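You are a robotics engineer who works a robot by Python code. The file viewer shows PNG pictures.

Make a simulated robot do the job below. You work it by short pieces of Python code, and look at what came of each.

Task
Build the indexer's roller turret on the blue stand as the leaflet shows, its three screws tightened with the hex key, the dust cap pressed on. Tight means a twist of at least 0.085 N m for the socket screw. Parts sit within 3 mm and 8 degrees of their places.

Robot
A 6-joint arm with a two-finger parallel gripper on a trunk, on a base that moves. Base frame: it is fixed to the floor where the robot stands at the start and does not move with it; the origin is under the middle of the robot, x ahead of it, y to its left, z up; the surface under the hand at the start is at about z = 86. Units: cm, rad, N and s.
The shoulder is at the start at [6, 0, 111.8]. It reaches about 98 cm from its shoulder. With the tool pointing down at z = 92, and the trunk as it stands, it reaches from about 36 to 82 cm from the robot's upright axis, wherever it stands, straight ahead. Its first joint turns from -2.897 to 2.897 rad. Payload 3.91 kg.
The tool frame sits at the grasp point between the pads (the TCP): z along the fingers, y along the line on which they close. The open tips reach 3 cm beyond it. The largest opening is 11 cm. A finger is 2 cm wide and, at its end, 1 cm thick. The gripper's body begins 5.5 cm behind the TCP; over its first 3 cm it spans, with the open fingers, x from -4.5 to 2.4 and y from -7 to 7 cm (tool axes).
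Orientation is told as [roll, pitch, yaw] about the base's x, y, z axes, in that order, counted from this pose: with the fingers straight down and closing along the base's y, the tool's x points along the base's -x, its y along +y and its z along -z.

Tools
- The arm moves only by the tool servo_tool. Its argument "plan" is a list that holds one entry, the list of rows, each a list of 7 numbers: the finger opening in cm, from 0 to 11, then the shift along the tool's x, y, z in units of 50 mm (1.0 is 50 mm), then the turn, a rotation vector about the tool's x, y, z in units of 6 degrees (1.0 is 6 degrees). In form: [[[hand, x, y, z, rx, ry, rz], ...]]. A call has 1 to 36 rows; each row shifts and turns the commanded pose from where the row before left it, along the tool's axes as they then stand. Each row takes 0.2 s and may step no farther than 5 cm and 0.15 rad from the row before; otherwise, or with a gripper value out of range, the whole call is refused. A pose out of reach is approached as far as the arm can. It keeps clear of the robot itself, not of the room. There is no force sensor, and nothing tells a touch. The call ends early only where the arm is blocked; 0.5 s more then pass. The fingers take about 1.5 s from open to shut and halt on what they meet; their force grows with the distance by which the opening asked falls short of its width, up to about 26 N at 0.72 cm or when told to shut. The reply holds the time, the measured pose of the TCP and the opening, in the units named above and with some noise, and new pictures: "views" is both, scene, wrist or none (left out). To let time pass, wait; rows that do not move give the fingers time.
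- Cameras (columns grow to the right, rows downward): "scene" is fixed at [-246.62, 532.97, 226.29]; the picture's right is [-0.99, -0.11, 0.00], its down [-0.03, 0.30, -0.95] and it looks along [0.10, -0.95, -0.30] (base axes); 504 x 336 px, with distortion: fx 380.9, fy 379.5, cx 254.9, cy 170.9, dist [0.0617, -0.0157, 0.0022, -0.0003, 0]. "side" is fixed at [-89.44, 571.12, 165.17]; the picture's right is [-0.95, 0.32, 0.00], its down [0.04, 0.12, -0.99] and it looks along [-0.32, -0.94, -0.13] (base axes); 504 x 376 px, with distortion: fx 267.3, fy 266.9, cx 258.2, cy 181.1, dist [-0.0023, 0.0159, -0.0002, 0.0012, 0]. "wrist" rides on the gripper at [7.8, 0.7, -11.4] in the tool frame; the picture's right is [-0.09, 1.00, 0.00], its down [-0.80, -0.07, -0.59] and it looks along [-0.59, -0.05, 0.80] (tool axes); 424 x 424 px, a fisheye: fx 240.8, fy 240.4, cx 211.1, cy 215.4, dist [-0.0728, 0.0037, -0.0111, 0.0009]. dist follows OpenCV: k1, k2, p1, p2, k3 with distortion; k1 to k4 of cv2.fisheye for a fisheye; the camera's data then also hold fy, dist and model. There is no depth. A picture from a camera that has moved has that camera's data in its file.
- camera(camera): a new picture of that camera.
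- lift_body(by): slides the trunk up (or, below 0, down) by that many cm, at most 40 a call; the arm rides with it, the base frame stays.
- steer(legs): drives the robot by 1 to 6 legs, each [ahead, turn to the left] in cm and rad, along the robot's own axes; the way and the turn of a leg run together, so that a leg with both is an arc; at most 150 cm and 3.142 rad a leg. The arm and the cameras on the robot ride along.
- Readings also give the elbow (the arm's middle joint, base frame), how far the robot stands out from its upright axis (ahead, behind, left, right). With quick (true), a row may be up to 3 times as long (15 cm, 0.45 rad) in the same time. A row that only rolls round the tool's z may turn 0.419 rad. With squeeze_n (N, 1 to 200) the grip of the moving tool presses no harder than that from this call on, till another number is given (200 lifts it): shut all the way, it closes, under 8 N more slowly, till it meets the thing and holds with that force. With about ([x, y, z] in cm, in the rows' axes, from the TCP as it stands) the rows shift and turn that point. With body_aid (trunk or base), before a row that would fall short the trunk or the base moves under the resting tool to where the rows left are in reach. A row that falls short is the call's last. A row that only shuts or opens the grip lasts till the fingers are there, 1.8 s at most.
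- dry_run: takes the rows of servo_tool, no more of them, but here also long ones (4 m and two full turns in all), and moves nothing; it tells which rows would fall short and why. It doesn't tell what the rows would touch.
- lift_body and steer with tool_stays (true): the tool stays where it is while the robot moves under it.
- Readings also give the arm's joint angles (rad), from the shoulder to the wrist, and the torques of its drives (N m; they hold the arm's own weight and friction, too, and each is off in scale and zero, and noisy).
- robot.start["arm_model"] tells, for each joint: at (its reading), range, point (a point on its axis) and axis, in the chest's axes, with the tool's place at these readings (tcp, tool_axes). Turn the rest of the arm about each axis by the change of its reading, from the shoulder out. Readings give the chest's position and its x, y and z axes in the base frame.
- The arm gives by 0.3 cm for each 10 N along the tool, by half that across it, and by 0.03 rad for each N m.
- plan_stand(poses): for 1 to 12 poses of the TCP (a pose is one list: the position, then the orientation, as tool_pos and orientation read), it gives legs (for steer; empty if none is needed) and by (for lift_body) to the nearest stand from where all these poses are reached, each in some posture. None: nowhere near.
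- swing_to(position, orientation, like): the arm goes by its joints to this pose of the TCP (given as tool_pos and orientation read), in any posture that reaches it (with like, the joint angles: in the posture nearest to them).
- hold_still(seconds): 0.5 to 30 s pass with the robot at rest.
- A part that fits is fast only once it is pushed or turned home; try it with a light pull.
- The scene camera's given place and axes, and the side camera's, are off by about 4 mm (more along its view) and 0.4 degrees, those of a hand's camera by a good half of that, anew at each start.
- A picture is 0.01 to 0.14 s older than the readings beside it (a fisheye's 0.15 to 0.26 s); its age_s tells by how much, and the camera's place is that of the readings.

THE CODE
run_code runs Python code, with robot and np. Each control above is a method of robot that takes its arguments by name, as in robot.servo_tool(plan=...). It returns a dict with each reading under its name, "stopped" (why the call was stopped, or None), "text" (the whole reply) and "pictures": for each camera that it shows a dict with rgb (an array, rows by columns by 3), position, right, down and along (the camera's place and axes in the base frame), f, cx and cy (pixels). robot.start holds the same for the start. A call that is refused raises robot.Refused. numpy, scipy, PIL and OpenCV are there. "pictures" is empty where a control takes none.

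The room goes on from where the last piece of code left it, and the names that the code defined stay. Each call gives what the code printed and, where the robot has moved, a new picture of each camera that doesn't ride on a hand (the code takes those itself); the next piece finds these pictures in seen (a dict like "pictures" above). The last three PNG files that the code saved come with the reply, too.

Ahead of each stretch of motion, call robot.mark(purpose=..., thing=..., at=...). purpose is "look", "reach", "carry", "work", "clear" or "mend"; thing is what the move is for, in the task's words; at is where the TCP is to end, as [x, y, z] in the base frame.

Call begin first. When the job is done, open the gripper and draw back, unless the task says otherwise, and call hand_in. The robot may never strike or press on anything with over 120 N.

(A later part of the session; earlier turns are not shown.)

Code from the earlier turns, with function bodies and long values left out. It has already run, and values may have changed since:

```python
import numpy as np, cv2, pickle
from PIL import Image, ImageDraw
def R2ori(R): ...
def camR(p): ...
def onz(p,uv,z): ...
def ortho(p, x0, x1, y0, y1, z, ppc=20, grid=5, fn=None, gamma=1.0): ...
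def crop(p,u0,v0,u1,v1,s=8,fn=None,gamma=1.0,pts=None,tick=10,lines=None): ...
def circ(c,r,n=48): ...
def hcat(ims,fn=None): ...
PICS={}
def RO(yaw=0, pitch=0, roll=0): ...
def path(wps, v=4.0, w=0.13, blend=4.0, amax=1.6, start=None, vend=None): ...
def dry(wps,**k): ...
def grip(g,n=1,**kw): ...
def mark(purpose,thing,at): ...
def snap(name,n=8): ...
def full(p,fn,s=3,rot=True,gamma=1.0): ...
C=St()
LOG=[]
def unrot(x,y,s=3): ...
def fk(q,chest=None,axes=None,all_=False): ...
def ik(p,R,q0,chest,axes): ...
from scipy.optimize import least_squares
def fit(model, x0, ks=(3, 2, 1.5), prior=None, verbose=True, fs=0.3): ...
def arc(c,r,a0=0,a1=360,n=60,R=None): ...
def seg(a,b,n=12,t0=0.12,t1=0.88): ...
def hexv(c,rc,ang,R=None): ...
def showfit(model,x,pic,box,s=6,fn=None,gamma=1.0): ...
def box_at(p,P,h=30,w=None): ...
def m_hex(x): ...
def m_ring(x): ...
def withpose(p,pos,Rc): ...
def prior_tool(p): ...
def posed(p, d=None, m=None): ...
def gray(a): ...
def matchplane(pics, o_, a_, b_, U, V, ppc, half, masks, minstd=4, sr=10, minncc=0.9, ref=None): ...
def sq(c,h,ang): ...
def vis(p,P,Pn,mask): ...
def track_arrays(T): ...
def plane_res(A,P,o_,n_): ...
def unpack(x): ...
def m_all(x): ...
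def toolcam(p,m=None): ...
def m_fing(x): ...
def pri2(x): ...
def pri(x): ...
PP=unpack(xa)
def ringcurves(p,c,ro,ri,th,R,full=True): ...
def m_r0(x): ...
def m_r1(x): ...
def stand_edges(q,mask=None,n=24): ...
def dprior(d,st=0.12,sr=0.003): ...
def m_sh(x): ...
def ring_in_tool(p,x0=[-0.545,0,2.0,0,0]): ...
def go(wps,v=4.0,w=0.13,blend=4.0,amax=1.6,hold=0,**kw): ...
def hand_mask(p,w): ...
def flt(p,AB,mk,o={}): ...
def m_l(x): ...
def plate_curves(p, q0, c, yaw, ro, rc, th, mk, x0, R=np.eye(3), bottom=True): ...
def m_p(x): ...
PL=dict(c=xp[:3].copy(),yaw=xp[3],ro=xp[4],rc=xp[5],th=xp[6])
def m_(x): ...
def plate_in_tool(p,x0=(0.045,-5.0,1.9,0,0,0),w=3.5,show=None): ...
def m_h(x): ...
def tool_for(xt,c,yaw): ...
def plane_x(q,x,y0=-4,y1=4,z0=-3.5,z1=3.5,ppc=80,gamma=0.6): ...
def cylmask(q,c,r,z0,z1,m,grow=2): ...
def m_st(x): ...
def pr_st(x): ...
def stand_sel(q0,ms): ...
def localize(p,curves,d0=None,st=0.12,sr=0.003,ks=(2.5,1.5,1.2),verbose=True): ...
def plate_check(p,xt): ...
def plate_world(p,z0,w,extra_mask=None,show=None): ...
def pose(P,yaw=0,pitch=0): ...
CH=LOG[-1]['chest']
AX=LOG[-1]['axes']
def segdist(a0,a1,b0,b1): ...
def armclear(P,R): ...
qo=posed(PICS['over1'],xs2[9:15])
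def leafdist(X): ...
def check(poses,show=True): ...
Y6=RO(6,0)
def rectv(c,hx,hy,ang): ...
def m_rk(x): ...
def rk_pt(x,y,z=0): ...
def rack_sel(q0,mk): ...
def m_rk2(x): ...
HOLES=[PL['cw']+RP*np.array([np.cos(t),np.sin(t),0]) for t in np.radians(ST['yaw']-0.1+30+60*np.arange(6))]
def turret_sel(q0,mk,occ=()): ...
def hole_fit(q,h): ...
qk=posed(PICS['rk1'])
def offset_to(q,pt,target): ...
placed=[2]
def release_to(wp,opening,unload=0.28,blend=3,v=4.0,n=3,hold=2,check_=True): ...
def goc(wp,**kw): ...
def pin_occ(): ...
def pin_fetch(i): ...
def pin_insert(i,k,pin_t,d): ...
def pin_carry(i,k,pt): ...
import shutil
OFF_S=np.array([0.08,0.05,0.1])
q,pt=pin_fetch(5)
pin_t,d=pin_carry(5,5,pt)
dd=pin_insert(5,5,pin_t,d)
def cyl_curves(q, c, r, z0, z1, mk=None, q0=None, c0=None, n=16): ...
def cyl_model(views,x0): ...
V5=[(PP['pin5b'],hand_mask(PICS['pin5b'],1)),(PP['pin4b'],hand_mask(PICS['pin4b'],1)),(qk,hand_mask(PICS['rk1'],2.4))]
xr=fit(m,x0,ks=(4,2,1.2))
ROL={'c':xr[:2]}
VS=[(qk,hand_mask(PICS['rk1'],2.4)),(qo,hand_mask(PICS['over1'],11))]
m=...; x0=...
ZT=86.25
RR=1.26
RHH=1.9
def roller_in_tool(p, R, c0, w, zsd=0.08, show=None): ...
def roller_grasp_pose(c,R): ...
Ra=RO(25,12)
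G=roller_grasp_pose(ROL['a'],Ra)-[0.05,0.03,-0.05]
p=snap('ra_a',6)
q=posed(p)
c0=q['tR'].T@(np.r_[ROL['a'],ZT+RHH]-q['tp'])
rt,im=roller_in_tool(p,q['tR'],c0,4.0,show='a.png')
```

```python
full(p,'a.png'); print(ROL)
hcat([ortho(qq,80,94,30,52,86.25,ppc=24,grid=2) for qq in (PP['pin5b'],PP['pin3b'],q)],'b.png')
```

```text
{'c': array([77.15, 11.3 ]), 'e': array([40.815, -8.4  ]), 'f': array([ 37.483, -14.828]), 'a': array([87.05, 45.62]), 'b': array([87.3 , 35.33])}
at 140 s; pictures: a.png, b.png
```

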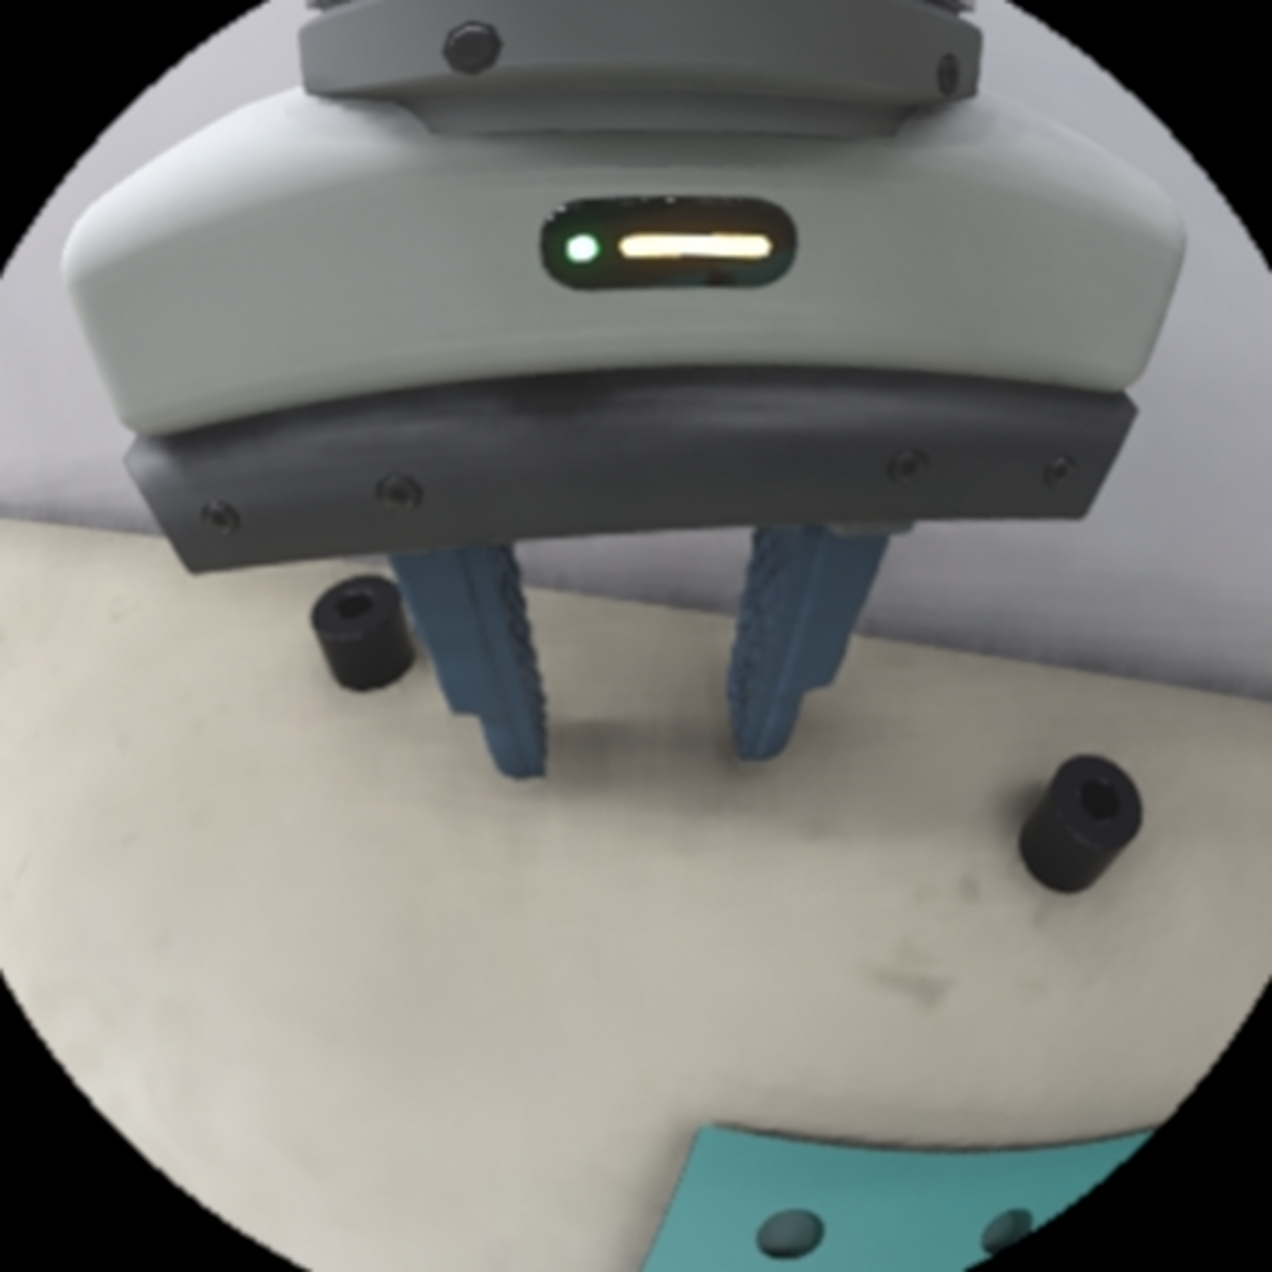

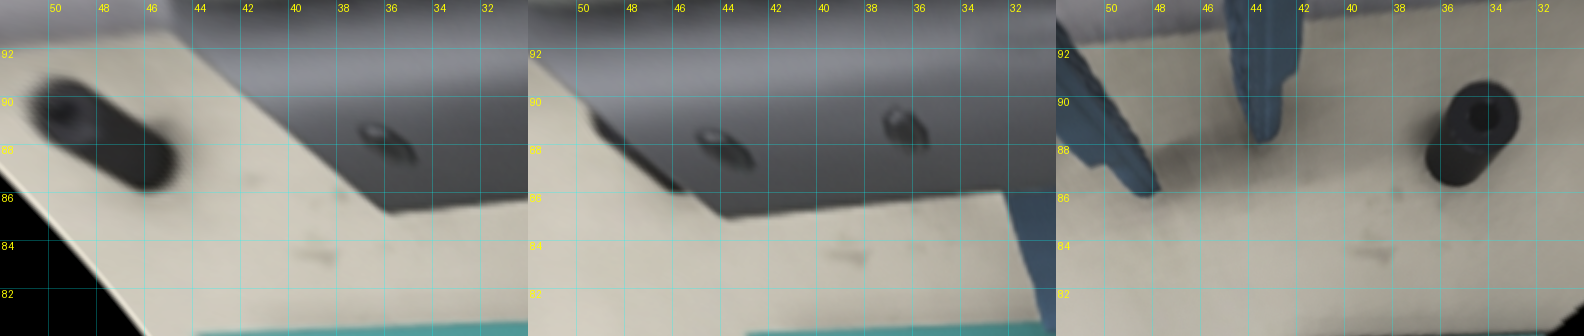

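```python
st=(LOG[-2]['cp']+[0,0,0.28],Y6,2.2)
ps=path([(st[0]*[1,1,0]+[0,0,99],Y6,2.2,2.5),([62,42,99],RO(14,4),4.0),(G+[0,0,5],Ra,4.0),(G,Ra,4.0,1.5)],v=4,blend=3,start=st)
q_=LOG[-2]['q']
for P_,R_,g_ in ps:
    q_,e,m_=ik(P_,R_,q_,CH,AX); print(P_,np.degrees(R2ori(R_)).round(1),g_,q_.round(2))
print(onz(q,unrot(368,668),86.25),onz(q,unrot(353,606),88.15))
V=[(q,hand_mask(p,4.0))]
c=onz(q,unrot(353,606),88.15); x0=[c[0],c[1],1.26,86.25,88.15]; m=cyl_model(V,x0); x=fit(m,x0,ks=(3,2,1.2),prior=lambda x:[(x[3]-86.25)*5,(x[4]-88.15)*5]); ROL['a']=x[:2]
c=onz(q,unrot(1099,799),88.15); x0=[c[0],c[1],1.26,86.25,88.15]; m=cyl_model(V,x0); x=fit(m,x0,ks=(3,2,1.2),prior=lambda x:[(x[3]-86.25)*5,(x[4]-88.15)*5]); ROL['b']=x[:2]
BW=onz(q,np.array([unrot(30,520),unrot(600,597),unrot(900,640),unrot(1250,698)]),86.25); print(BW)
```

```text
[49.196 37.391 95.813] [0. 0. 6.] 2.2 [ 0.09  0.58  0.    2.19 -0.    0.37  0.52]
[49.314 37.433 97.952] [0. 0. 6.] 2.2 [ 0.09  0.53  0.    2.19 -0.    0.42  0.52]
[50.858 37.989 98.998] [ 0.  -0.5  7. ] 4.0 [ 0.1   0.53  0.    2.14 -0.01  0.46  0.5 ]
[54.384 39.258 99.   ] [ 0.1 -1.6  9.2] 4.0 [ 0.12  0.57  0.    2.04 -0.02  0.5   0.45]
[58.   40.56 99.  ] [ 0.1 -2.8 11.5] 4.0 [ 0.13  0.63  0.    1.93 -0.03  0.54  0.41]
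[61.636 41.748 98.906] [ 0.  -3.9 13.8] 4.0 [ 0.15  0.68  0.    1.81 -0.04  0.58  0.35]
[65.353 42.463 98.421] [ 0.1 -5.1 15.5] 4.0 [ 0.17  0.75  0.    1.7  -0.04  0.61  0.3 ]
[69.105 42.982 97.772] [ 0.2 -6.3 17.2] 4.0 [ 0.2   0.81  0.    1.58 -0.03  0.64  0.24]
[72.857 43.5   97.124] [ 0.2 -7.5 18.8] 4.0 [ 0.22  0.89  0.    1.45 -0.03  0.68  0.18]
[76.609 44.018 96.476] [ 0.2 -8.8 20.5] 4.0 [ 0.24  0.97  0.    1.3  -0.02  0.72  0.13]
[80.361 44.537 95.827] [  0.1 -10.   22.2] 4.0 [ 0.26  1.06  0.    1.14 -0.01  0.78  0.07]
[83.963 45.034 95.205] [  0.1 -11.1  23.8] 4.0 [ 0.28  1.16  0.    0.94 -0.    0.85  0.02]
[85.904 45.302 94.428] [  0.  -11.9  24.9] 4.0 [ 0.28  1.23  0.    0.81  0.    0.89 -0.01]
[86.467 45.38  93.446] [  0. -12.  25.] 4.0 [ 0.29  1.27  0.    0.76  0.    0.9  -0.01]
[86.585 45.397 92.106] [  0. -12.  25.] 4.0 [ 0.29  1.29  0.    0.74  0.    0.9  -0.01]
[86.585 45.397 90.665] [  0. -12.  25.] 4.0 [ 0.29  1.32  0.    0.73  0.    0.88 -0.01]
[86.585 45.397 89.752] [  0. -12.  25.] 4.0 [ 0.29  1.33  0.    0.72  0.    0.88 -0.01]
[87.536 53.735 86.25 ] [87.887 53.868 88.15 ]
fit [87.92  53.81   1.277 86.251 88.149] med|r| 0.04 n 24 sd [0.055 0.046 0.048 0.051 0.048]
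fit [87.484 35.337  1.262 86.23  88.175] med|r| 0.047 n 46 sd [0.042 0.03  0.01  0.057 0.05 ]
[[88.751 83.42  86.25 ]
 [92.354 48.818 86.25 ]
 [93.351 40.279 86.25 ]
 [94.832 26.323 86.25 ]]
at 140 s; pictures: none, as the robot has not moved
```

```python
def check(poses,show=True):
    q_=LOG[-1]['q'].copy(); worst={}; CH_,AX_=LOG[-1]['chest'],LOG[-1]['axes']
    for P,R,g in poses:
        q_,e,m=ik(np.array(P,float),R,q_,CH_,AX_); _,_,pts=fk(q_,CH_,AX_,True)
        L=lambda a_,b_:a_+(b_-a_)*np.linspace(0,1,25)[:,None]
        body=np.array([[x,y,z] for x in (-4.5,2.4) for y in (-7,-3.5,0,3.5,7) for z in (-5.5,-8.5,-11)])@R.T+P
        cam=(np.array([[7.2,0.7,-11.2],[8.5,0.7,-13],[4,0.7,-14]])@R.T+P)
        fing=np.array([[x,s_*(g/2+1),z] for x in(-1,1) for s_ in(-1,1) for z in (2.83,0,-3)])@R.T+P
        wall=lambda X:min(((X[:,1]+31.3-0.108*X[:,0])*0.994).min(),((97.6-0.107*X[:,1]-X[:,0])*0.994).min())
        v=dict(fore=min(leafdist(L(pts[3],pts[5])).min(),leafdist(L(pts[4],pts[5])).min())-4,wrist=leafdist(L(pts[5],P+R@[0,0,-9])).min()-4.5,body=leafdist(body).min(),cam=leafdist(cam).min()-2.5,fing=leafdist(fing).min(),
               wall=min(wall(body),wall(cam)-2.5,wall(pts[3:])-4.8),limit=m,reach=-e,table=min(fing[:,2].min(),body[:,2].min(),cam[:,2].min()-2.5)-ZT)
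        for k in v: worst[k]=min(worst.get(k,1e9),v[k])
    if show: print({k:round(float(v),2) for k,v in worst.items()})
    return worst
print(LOG[-1]['chest'])
def roller_grasp_pose(c,R,dep=0.6): return np.array([c[0],c[1],ZT+RHH-dep])-R@[0,0,2.2]
Ra=RO(15,25); G=roller_grasp_pose(ROL['a'],Ra,0.45)-[0.08,0.06,0.05]
mark('mend','roller 1',G)
goc([(C.p+[-0.3,0,3],None,4.0,2),(G+[0,0,2.6],Ra,4.0,2.5)],blend=2,hold=2)
p=snap('ra_b',6); q=posed(p); c0=q['tR'].T@(np.r_[ROL['a'],ZT+RHH]-q['tp']); print(c0)
rt,im=roller_in_tool(p,q['tR'],c0,4.0,show='a.png'); print(rt, q['tp']+q['tR']@rt)
```

```text
[ 10.57   9.06 118.02]
{'fore': 5.78, 'wrist': 21.5, 'body': 26.91, 'cam': 19.31, 'fing': 33.05, 'wall': 0.88, 'limit': 0.71, 'reach': -0.0, 'table': 1.59}
t 141.4 pos [87.08 53.73 92.26] err [0.138 0.221 0.016] rot err [-0.002  0.001  0.   ] ori [ -0.1 -24.9  15.1] w 4.0 stopped None
   q [0.168, 1.319, 0.0, 0.723, -0.192, 0.689, 0.407] tau [-0.61, -25.5, 0.96, -10.68, -0.02, -0.23, -0.11]
[ 0.916 -0.003  4.146]
fit [ 0.668  0.039 -3.955] med|r| 0.065 n 58 sd [0.025 0.007 0.026]
[ 1.078 -0.127  3.862] [87.694 53.622 88.34 ]
at 141 s; pictures: scene, side, a.png
```

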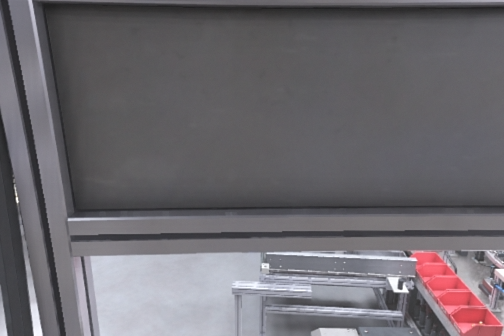

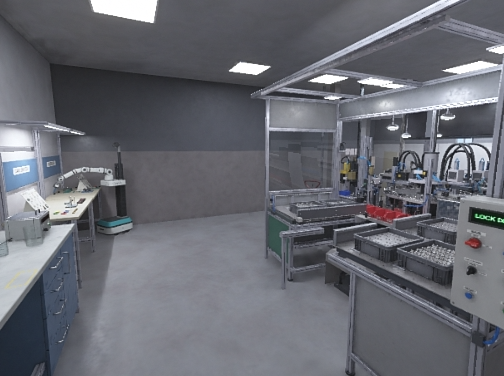

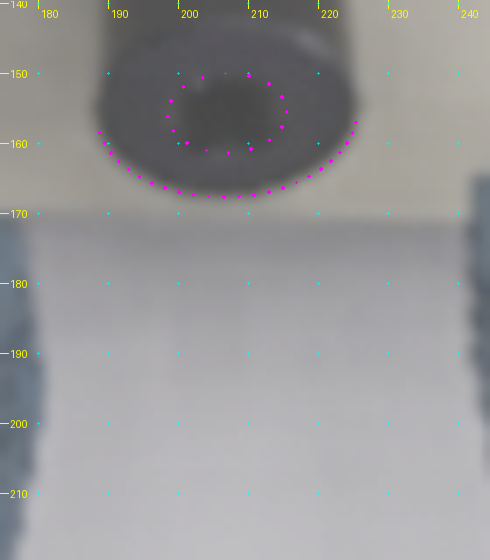

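```python
G2=C.p+[0,0,-2.5]+Ra@[0,-0.11,0]
go([(G2,None,4.0)],v=1.2,amax=0.7,hold=1)
grip(0)
p=snap('ra_c',6); q=posed(p); c0=q['tR'].T@(np.r_[ROL['a'],ZT+RHH]-q['tp']); c0[1]=0; print(c0)
rt,im=roller_in_tool(p,q['tR'],c0,2.5); print(rt, q['tp']+q['tR']@rt)
crop(p,170,125,250,215,9,'a.png',gamma=0.55); im.save('b.png')
```

```text
t 142.4 pos [87.16 53.51 89.79] err [0.19  0.107 0.046] rot err [-0.002  0.001  0.002] ori [ -0.1 -24.9  15.2] w 4.0 stopped None
   q [0.171, 1.367, 0.0, 0.695, -0.194, 0.672, 0.407] tau [-0.62, -25.48, 0.87, -10.56, -0.12, -0.35, -0.03]
t 143.2 pos [87.02 53.47 89.65] err [ 0.05   0.067 -0.094] rot err [-0.002  0.001  0.002] ori [ -0.1 -24.9  15.2] w 2.46 stopped None
   q [0.169, 1.365, 0.0, 0.698, -0.195, 0.668, 0.408] tau [-1.08, -24.45, 0.63, -11.38, -0.06, -0.16, -0.05]
[-0.205  0.     1.827]
fit [ 0.598  0.154 -1.373] med|r| 0.104 n 55 sd [0.027 0.009 0.023]
[ 0.02  -0.003  1.506] [87.628 53.587 88.346]
at 143 s; pictures: scene, side, a.png, b.png
```

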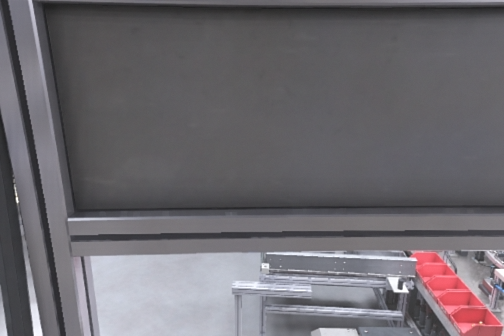

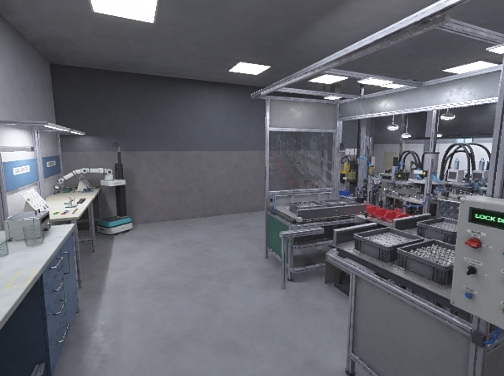

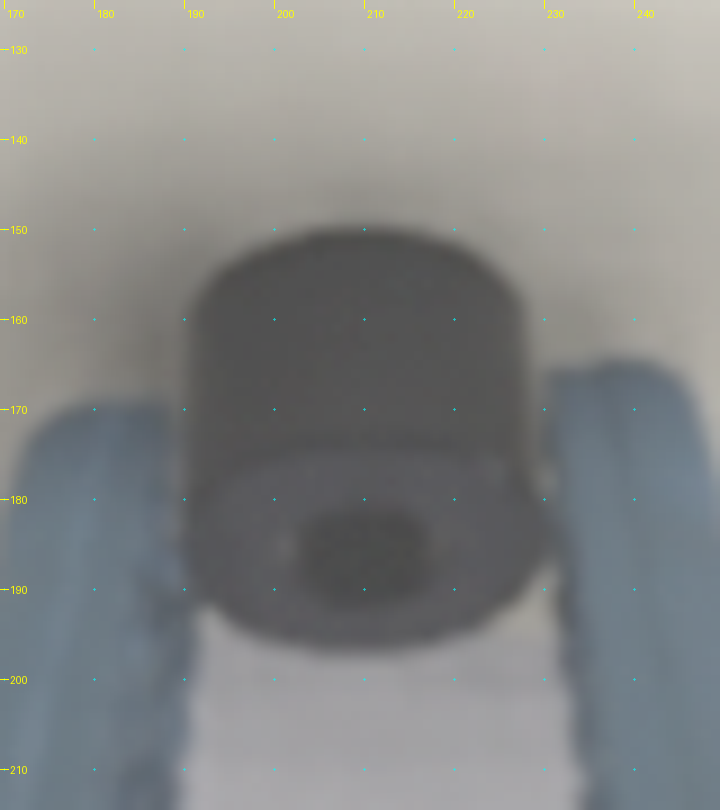

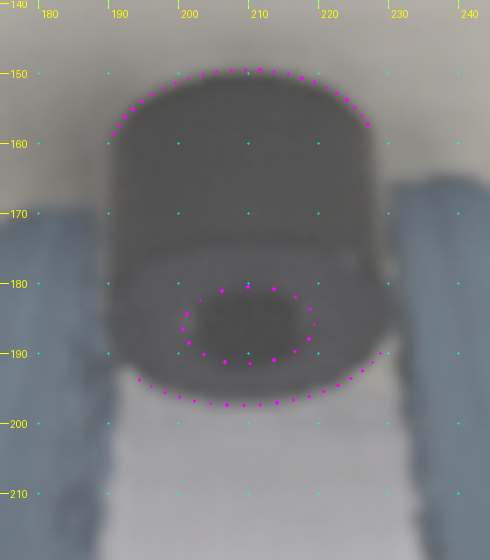

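```python
def ccyl(q,c,r,z0,z1,ch,c0,q0=None):
    # silhouette curves of a chamfered upright cylinder
    q0=q0 or q; v=np.array(c0[:2])-q0['position'][:2]; D=np.linalg.norm(v); az=np.degrees(np.arctan2(v[1],v[0])); th=np.arctan2(D,q0['position'][2]-z1)
    out=[]
    for a0,a1,top in [(-85,-45,1),(-45,45,1),(45,85,1),(105,135,0),(135,225,0),(225,255,0)]:
        mid=np.radians((a0+a1)/2); steep=np.tan(th)*abs(np.cos(mid))>1
        rr,dz=(r-ch,0) if steep else (r,ch)
        out.append(arc([c[0],c[1],z1-dz if top else z0+dz],rr,az+a0,az+a1,max(4,(a1-a0)//8)))
    for s_ in (-1,1):
        t=np.radians(az+s_*(90+np.degrees(np.arcsin(min(1,1.3/max(D,1.4)))))); P_=np.array([c[0]+r*np.cos(t),c[1]+r*np.sin(t),0]); out.append(seg(P_+[0,0,z0],P_+[0,0,z1],8,.2,.8))
    return out
qa_=posed(PICS['ra_a']); qa_=localize(PICS['ra_a'],rack_sel(qa_,hand_mask(PICS['ra_a'],4)),st=0.08,sr=0.002); print(qa_['tp']-PICS['ra_a']['cp'])
SETS=[(ROL['c'],[(PP['pin5b'],1),(PP['pin4b'],1),(PP['pin3b'],1),(qk,2.4)]),(ROL['e'],[(posed(PICS[n]),11) for n in ['s0','ring1','ring3']]),(ROL['b'],[(qa_,4),(qk,2.4)])]
def m_(x):
    out=[]
    for j,(c0,vs) in enumerate(SETS):
        c=x[3+3*j:6+3*j]
        for (q_,w_),ss in zip(vs,SS[j]): out+=[(q_,A[ok],B[ok],dict(thr=4)) for (A,B),ok in zip(ccyl(q_,c,x[0],c[2],c[2]+x[1],x[2],c0),ss) if ok.any()]
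    return out
SS=[[[vis(q_,A,B,hand_mask(q_,w_)) for A,B in ccyl(q_,c0,1.3,86.25,88.15,0.08,c0)] for q_,w_ in vs] for c0,vs in SETS]
xx=fit(m_,np.r_[1.29,1.95,0.08,np.concatenate([np.r_[c0,86.22] for c0,_ in SETS])],ks=(2.5,1.5,1.2))
full(PICS['ra_c'],'a.png')
```

```text
fit [-0.091 -0.001 -0.005 -0.     0.     0.001] med|r| 0.039 n 19 sd [0.018 0.08  0.08  0.002 0.002 0.002]
[-0.031  0.067  0.077]
fit [ 1.25   1.884 -0.029 77.191 11.197 86.138 40.814 -8.398 86.242 87.416 35.304 86.225] med|r| 0.174 n 493 sd [0.004 0.069 0.032 0.01  0.019 0.048 0.008 0.012 0.043 0.019 0.014 0.047]
at 143 s; pictures: a.png
```

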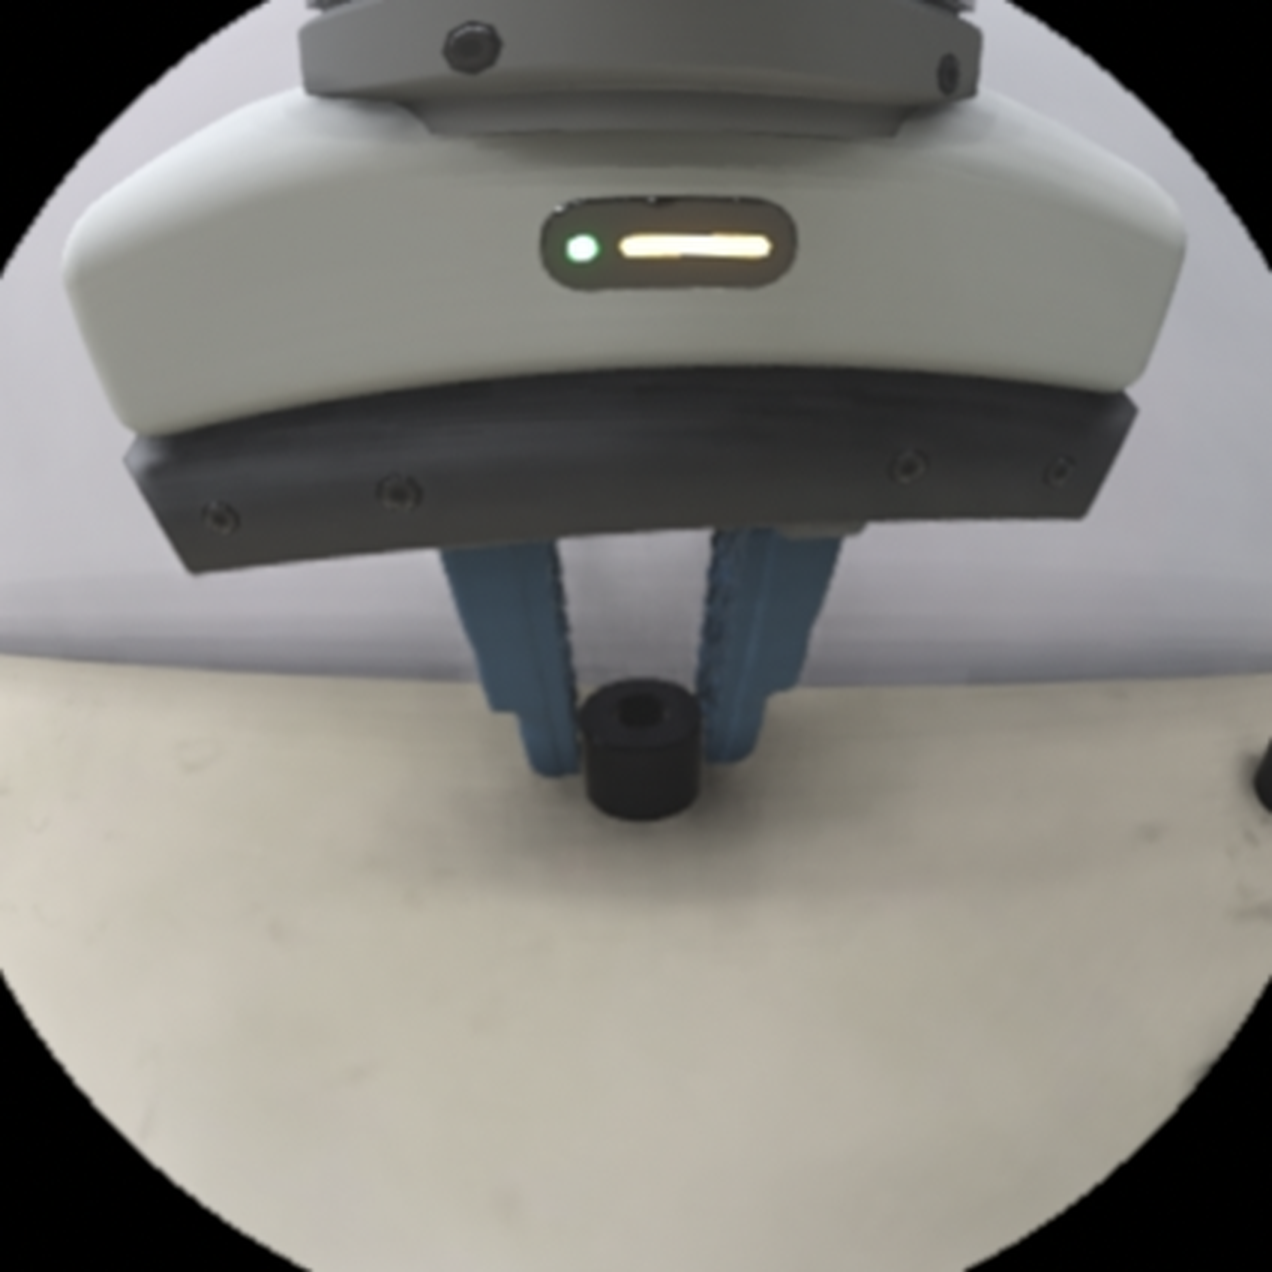

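```python
RR=1.255; ZT=86.23
def hp(p):
    q=dict(p); a_=p['rgb'].astype(np.float32); q['rgb']=np.clip((a_-cv2.GaussianBlur(a_,(0,0),5))*8+128,0,255).astype(np.uint8); return q
qc=posed(PICS['ra_c']); pics={'A':hp(qa_),'C':hp(qc),'K':hp(qk)}
masks={'A':hand_mask(PICS['ra_a'],4),'C':hand_mask(PICS['ra_c'],2.5),'K':hand_mask(PICS['rk1'],2.4)}
for n in masks:
    for c in (ROL['a'],ROL['b'],[87.2,45.8]): masks[n]=cylmask(pics[n],c,2.0,86.2,88.2,masks[n],5)
U,V=np.meshgrid(np.arange(72,89.5,0.9),np.arange(35,72,0.9)); kp=~((U<81.5)&(V<43.5))&(U<96-0.107*V-1)
TT2=matchplane(pics,np.array([0,0,ZT]),np.array([1.,0,0]),np.array([0,1.,0]),U[kp],V[kp],14,14,masks,minstd=3,sr=8,minncc=0.75)
A2=track_arrays(TT2); print({k:len(v) for k,v in A2.items()})
f=least_squares(lambda d:np.r_[0.6*plane_res(A2,{'A':qa_,'K':qk,'C':posed(PICS['ra_c'],d)},np.array([0,0,ZT]),np.array([0,0,1.])),dprior(d,0.12,0.003)],np.zeros(6),loss='cauchy',f_scale=0.3)
print(f.x,np.median(np.abs(f.fun)),np.sqrt(np.diag(np.linalg.inv(f.jac.T@f.jac)))*0.3)
q=posed(PICS['ra_c'],f.x); c0=q['tR'].T@(np.r_[87.85,53.66,ZT+RHH]-q['tp']); c0[1]=0
rt,im=roller_in_tool(PICS['ra_c'],q['tR'],c0,2.5,zsd=0.012); print(rt,q['tp']+q['tR']@rt); Rgr=q['tR']
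```

```text
{('A', 'C'): 2, ('C', 'A'): 117, ('C', 'K'): 101, ('A', 'K'): 6}
[ 0.004  0.162 -0.032 -0.005 -0.002 -0.003] 0.17241018012500717 [0.016 0.019 0.02  0.001 0.004 0.001]
fit [ 0.576  0.134 -1.35 ] med|r| 0.114 n 55 sd [0.027 0.009 0.023]
[ 0.035 -0.008  1.474] [87.61  53.728 88.337]
at 143 s; pictures: none, as the robot has not moved
```

```python
def roller_in_tool(p,R,c0,w,fixz=True):
    tc=toolcam(p); q=withpose(tc,R@tc['position'],camR(tc)@R.T); mk=hand_mask(p,w+0.25); c0=R@np.array(c0,float)
    def curves(x): return cyl_curves(q,x,x[2],c0[2]-RHH,c0[2],c0=c0,n=24)[:2]
    sel=[vis(q,A,B,mk) for A,B in curves(np.r_[c0[:2],RR])]
    def m(x): return [(q,A[ok],B[ok],dict(thr=2)) for (A,B),ok in zip(curves(x),sel) if ok.any()]+[(q,*arc([x[0],x[1],c0[2]],0.55,0,360,16),dict(thr=1.0))]
    x=fit(m,np.r_[c0[:2],RR],ks=(5,2.5,1.2))
    im=crop(q,*box_at(q,[x[0],x[1],c0[2]-0.9],35),7,pts=np.concatenate([m_[1] for m_ in m(x)]),gamma=0.55)
    return R.T@np.r_[x[:2],c0[2]],im
rt,im=roller_in_tool(PICS['ra_c'],Rgr,c0+Rgr.T@[0,0,0.03],2.5); print(rt)
PTOP=93.73; rollers=[]
def tur_occ(): return [(HOLES[k],0.6,90.9,93.9) for k in range(6)]+[(HOLES[k],1.3,90.9,92.9) for k in rollers]
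def roller_hover(name,k,rt,R,wp,gap=0.45):
    T=np.r_[HOLES[k][:2],PTOP+gap+RHH]-R@rt-OFF_S
    mark('carry',name,T-[0,0,3.2])
    goc(wp+[(T+[0,0,2.5],R,0),(T,R,0,1.5)],blend=3,hold=2)
    return roller_look(name,k,rt)
def roller_look(name,k,rt,tag='h'):
    p=snap(name+tag,8); q0=posed(p); c=q0['tp']+q0['tR']@rt
    q=localize(p,turret_sel(q0,hand_mask(p,2.5),occ=tur_occ()+[(c,1.35,c[2]-RHH,c[2])])); PP[name+tag]=q
    rt2,im=roller_in_tool(p,q['tR'],rt,2.5)
    d=np.r_[HOLES[k][:2],PL['cw'][2]+RHH]-(q['tp']+q['tR']@rt2); print('rt',rt2,'tool-cmd',q['tp']-p['cp'],'to go',d)
    hcat([im,crop(q,60,30,360,260,3,gamma=0.8,pts=np.concatenate([c[0] for c in q['curves']]+[circ(h+[0,0,2.55],.5,10) for h in HOLES]),tick=0)],'a.png')
    return rt2,d
Rp=RO(30,25); OFF_S=np.array([0.06,0.06,0.08])
rt2,d=roller_hover('roller 1',0,rt,Rp,[(C.p+[-0.5,0,3],Ra,0,2),([76,50,99],RO(20,25),0)])
```

```text
fit [0.8   0.176 1.295] med|r| 0.082 n 54 sd [0.007 0.008 0.005]
[-0.095 -0.023  1.731]
{'fore': 9.59, 'wrist': 11.93, 'body': 9.08, 'cam': 13.38, 'fing': 14.86, 'wall': 2.24, 'limit': 0.18, 'reach': -0.0, 'table': 1.52}
t 147.1 pos [48.2  42.78 97.47] err [ 0.178  0.207 -0.059] rot err [0.002 0.    0.002] ori [  0.1 -25.   30.1] w 2.46 stopped None
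   q [-0.07, 0.515, 0.0, 2.37, -2.578, 0.197, 2.82] tau [-1.07, -14.08, 0.59, -4.71, -0.11, 0.57, 0.0]
fit [ 0.035  0.062 -0.017 -0.001 -0.009 -0.   ] med|r| 0.191 n 153 sd [0.014 0.012 0.009 0.001 0.002 0.001]
fit [0.729 0.401 1.275] med|r| 0.125 n 57 sd [0.007 0.007 0.005]
rt [-0.097 -0.012  1.732] tool-cmd [0.086 0.129 0.015] to go [-0.035 -0.082 -3.181]
at 147 s; pictures: scene, side, a.png
```

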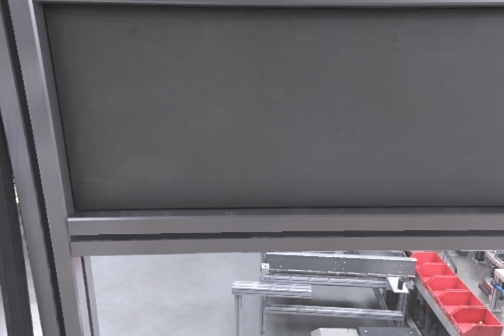

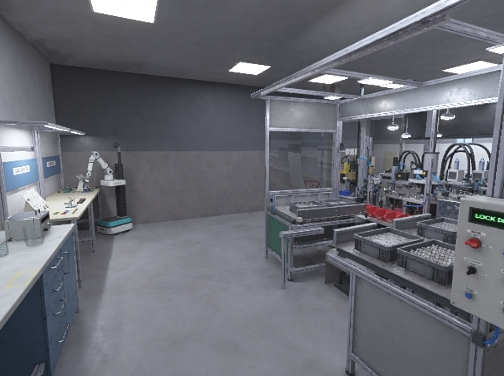

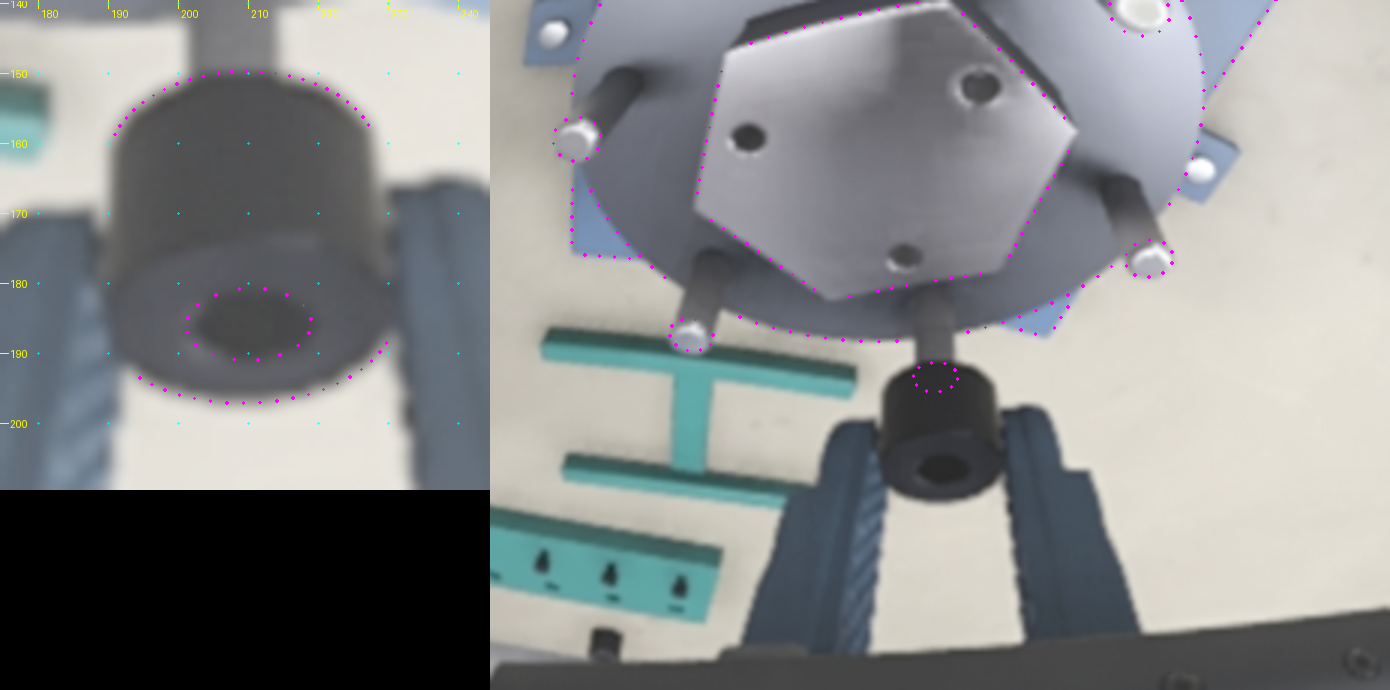

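```python
CH=LOG[-1]['chest']; AX=LOG[-1]['axes']
for yw in (30,36,42):
    q_=LOG[-1]['q']; R=RO(yw,25); cc=C.p+C.R@rt2
    for dz in (0,-1.5,-3.4):
        q_,e,m_=ik(cc+[0,0,dz]-R@rt2,R,q_,CH,AX); print(yw,dz,q_.round(2),round(m_,2))
dry([(C.p+d,None,None)])
```

```text
30 0 [-0.07  0.51  0.    2.37 -2.57  0.2   2.82] 0.18
30 -1.5 [-0.07  0.56  0.    2.37 -2.66  0.24  2.91] 0.09
30 -3.4 [-0.07  0.61  0.    2.36 -2.74  0.28  2.99] 0.01
36 0 [-0.04  0.51  0.    2.38 -2.86  0.19  2.98] 0.01
36 -1.5 [-0.04  0.56  0.    2.38 -2.9   0.23  3.03] -0.04
36 -3.4 [-0.04  0.61  0.    2.37 -2.94  0.28  3.07] -0.08
42 0 [-0.02  0.51  0.    2.38 -3.15  0.19  3.15] -0.29
42 -1.5 [-0.02  0.56  0.    2.38 -3.15  0.23  3.15] -0.29
42 -3.4 [-0.02  0.61  0.    2.37 -3.15  0.28  3.14] -0.29
every row is in reach
at 147 s; pictures: scene, side
```

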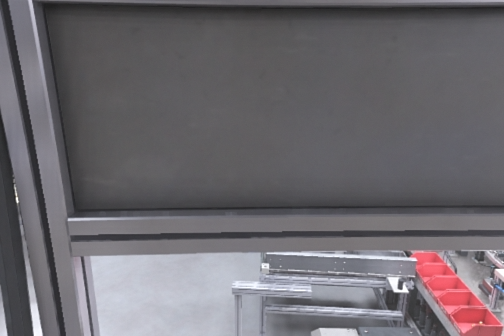

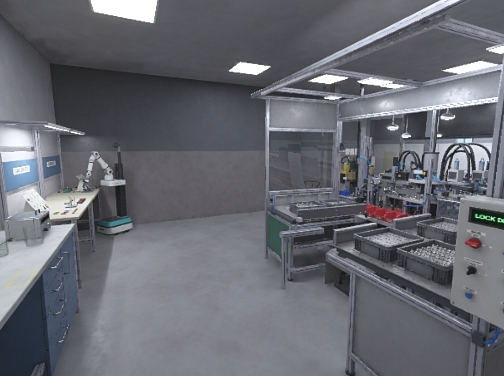

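```python
mark('work','roller 1',C.p+d)
go([(C.p+[d[0],d[1],-0.05],None,0,0.2),(C.p+[d[0],d[1],-1.0],None,0,0.4)],amax=0.3,blend=0.06,hold=2)
rt3,d=roller_look('roller 1',0,rt2,'i')
```

```text
t 148.5 pos [47.94 42.59 96.45] err [-0.047  0.099 -0.079] rot err [-0.005 -0.004  0.   ] ori [ -0.4 -25.   30.2] w 2.45 stopped None
   q [-0.075, 0.541, 0.0, 2.372, -2.606, 0.225, 2.854] tau [-0.69, -13.99, 0.21, -4.34, 0.02, 0.78, -0.01]
fit [ 0.049  0.015 -0.025  0.002 -0.009  0.001] med|r| 0.188 n 145 sd [0.012 0.01  0.009 0.001 0.001 0.001]
fit [0.896 0.489 1.298] med|r| 0.29 n 56 sd [0.01  0.009 0.008]
rt [-0.265 -0.016  1.813] tool-cmd [ 0.039  0.09  -0.032] to go [-0.12  -0.049 -2.136]
at 149 s; pictures: scene, side, a.png
```

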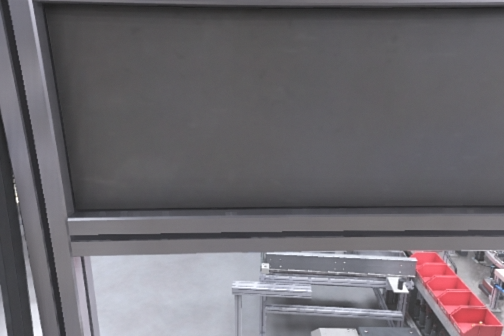

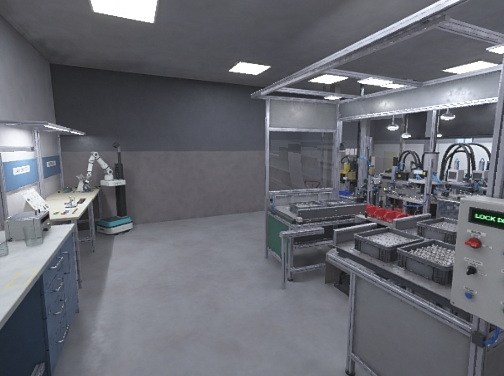

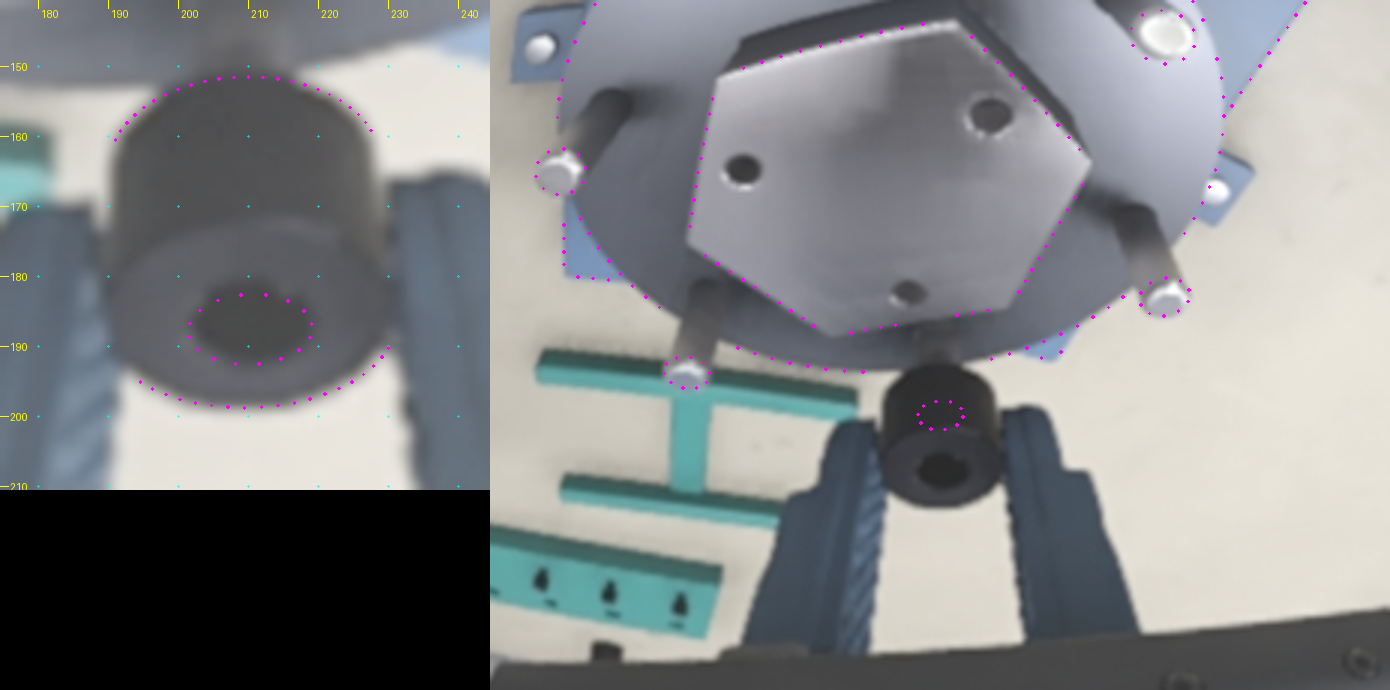

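```python
rt=np.array([0.02,-0.015,1.5]); cc=C.p+C.R@rt+0.2*np.array([np.cos(np.radians(30)),np.sin(np.radians(30)),0])
R2=RO(26,25)
goc([(cc+[0,0,-0.15]-C.R@rt,None,0,0.25),(cc+[0,0,-2.35]-R2@rt,R2,0,0.6)],amax=0.3,blend=0.1,hold=2)
rt3,d=roller_look('roller 1',0,rt,'j')
```

```text
{'fore': 18.01, 'wrist': 12.41, 'body': 9.18, 'cam': 16.6, 'fing': 14.6, 'wall': 40.2, 'limit': 0.07, 'reach': -0.0, 'table': 4.96}
t 150.2 pos [48.07 42.8  94.19] err [-0.071  0.171  0.011] rot err [-0.003  0.001 -0.003] ori [ -0.2 -24.9  25.9] w 2.45 stopped None
   q [-0.087, 0.609, 0.0, 2.351, -2.56, 0.269, 2.896] tau [-0.42, -13.86, 0.09, -4.44, -0.02, 0.89, 0.01]
fit [ 0.028 -0.032  0.083  0.002 -0.01   0.002] med|r| 0.153 n 121 sd [0.008 0.007 0.01  0.001 0.001 0.001]
fit [0.698 0.384 1.295] med|r| 0.479 n 33 sd [0.016 0.009 0.011]
rt [-0.132  0.046  1.572] tool-cmd [0.028 0.028 0.144] to go [-0.065 -0.019 -0.12 ]
at 150 s; pictures: scene, side, a.png
```

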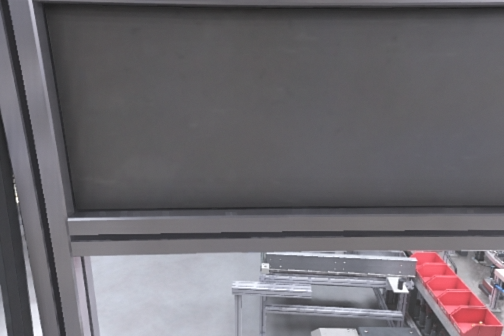

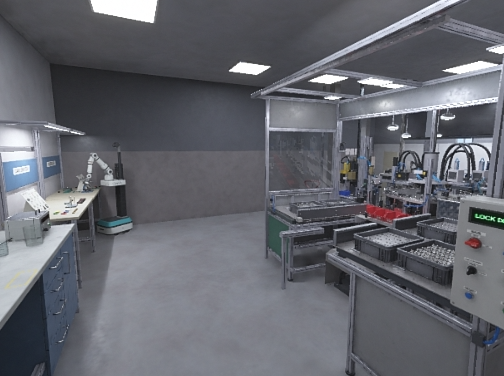

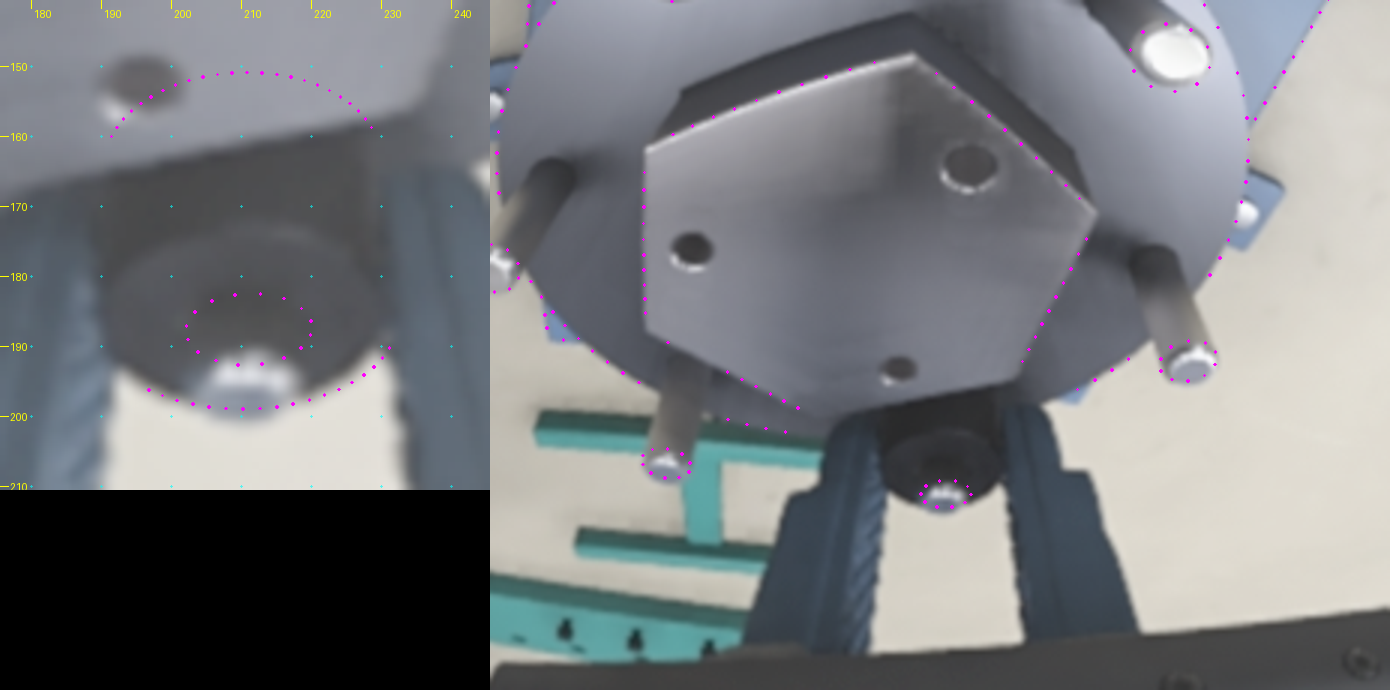

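```python
_check=check
def check(poses,show=True):
    w=_check(poses,False); q_=LOG[-1]['q'].copy(); mx=0; s5=9
    for P,R,g in poses:
        q2,e,m=ik(np.array(P,float),R,q_,LOG[-1]['chest'],LOG[-1]['axes']); mx=max(mx,np.abs(q2-q_).max()); q_=q2; s5=min(s5,abs(q2[5]))
    w['dq']=mx; w['q5min']=s5
    if show: print({k:round(float(v),2) for k,v in w.items()},q_.round(2))
    return w
rollers.append(0); ROL['b']=np.array([87.42,35.31])
Rb_=RO(6,0); G=roller_grasp_pose(ROL['b'],Rb_)-[0.05,0.0,0.0]
wp=[(C.p+[0,0,4],RO(20,25),3.2,2),([55,43,99],RO(5,20),4.0,2.0),([65,41,99],RO(5,8),4.0,3),(G+[-1,0,6],Rb_,4.0),(G+[0,0,2.3],Rb_,4.0,1.5)]
w=check(path(wp,blend=3,start=(C.p,C.R,3.2)))
assert w['dq']<0.45
mark('reach','roller 2',G)
release_to(wp,3.2,unload=0.0)
def roller_above(name,key,w=4.0):
    p=snap(name,6); q=posed(p); c0=q['tR'].T@(np.r_[ROL[key],ZT+RHH]-q['tp'])
    rt,im=roller_in_tool(p,q['tR'],c0,w); print('roller',q['tp']+q['tR']@rt,'was',ROL[key]); ROL[key]=(q['tp']+q['tR']@rt)[:2]
    hcat([im,Image.fromarray(p['rgb']).resize((636,636),Image.LANCZOS).rotate(180)],'a.png'); return q
q=roller_above('rb_a','b')
```

```text
{'fore': 3.22, 'wrist': 8.38, 'body': 6.07, 'cam': 8.64, 'fing': 11.65, 'wall': 1.61, 'limit': 0.15, 'reach': -0.0, 'table': 2.97, 'dq': 0.39, 'q5min': 0.2} [0.41 1.36 0.   0.59 0.   1.19 0.2 ]
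{'fore': 3.22, 'wrist': 8.38, 'body': 6.07, 'cam': 8.64, 'fing': 11.65, 'wall': 1.61, 'limit': 0.15, 'reach': -0.0, 'table': 2.97, 'dq': 0.39, 'q5min': 0.2} [0.41 1.36 0.   0.59 0.   1.19 0.2 ]
t 155.6 pos [87.25 35.51 91.96] err [-0.12  0.2  -0.07] rot err [-0.003 -0.003 -0.001] ori [-0.2 -0.2  6. ] w 3.95 stopped None
   q [0.41, 1.356, 0.0, 0.597, -0.005, 1.187, 0.201] tau [-0.65, -25.28, 0.39, -10.5, 0.06, 0.08, -0.01]
fit [0.098 0.021 1.28 ] med|r| 0.069 n 64 sd [0.005 0.005 0.004]
roller [87.43  35.378 88.13 ] was [87.42 35.31]
at 156 s; pictures: scene, side, a.png
```

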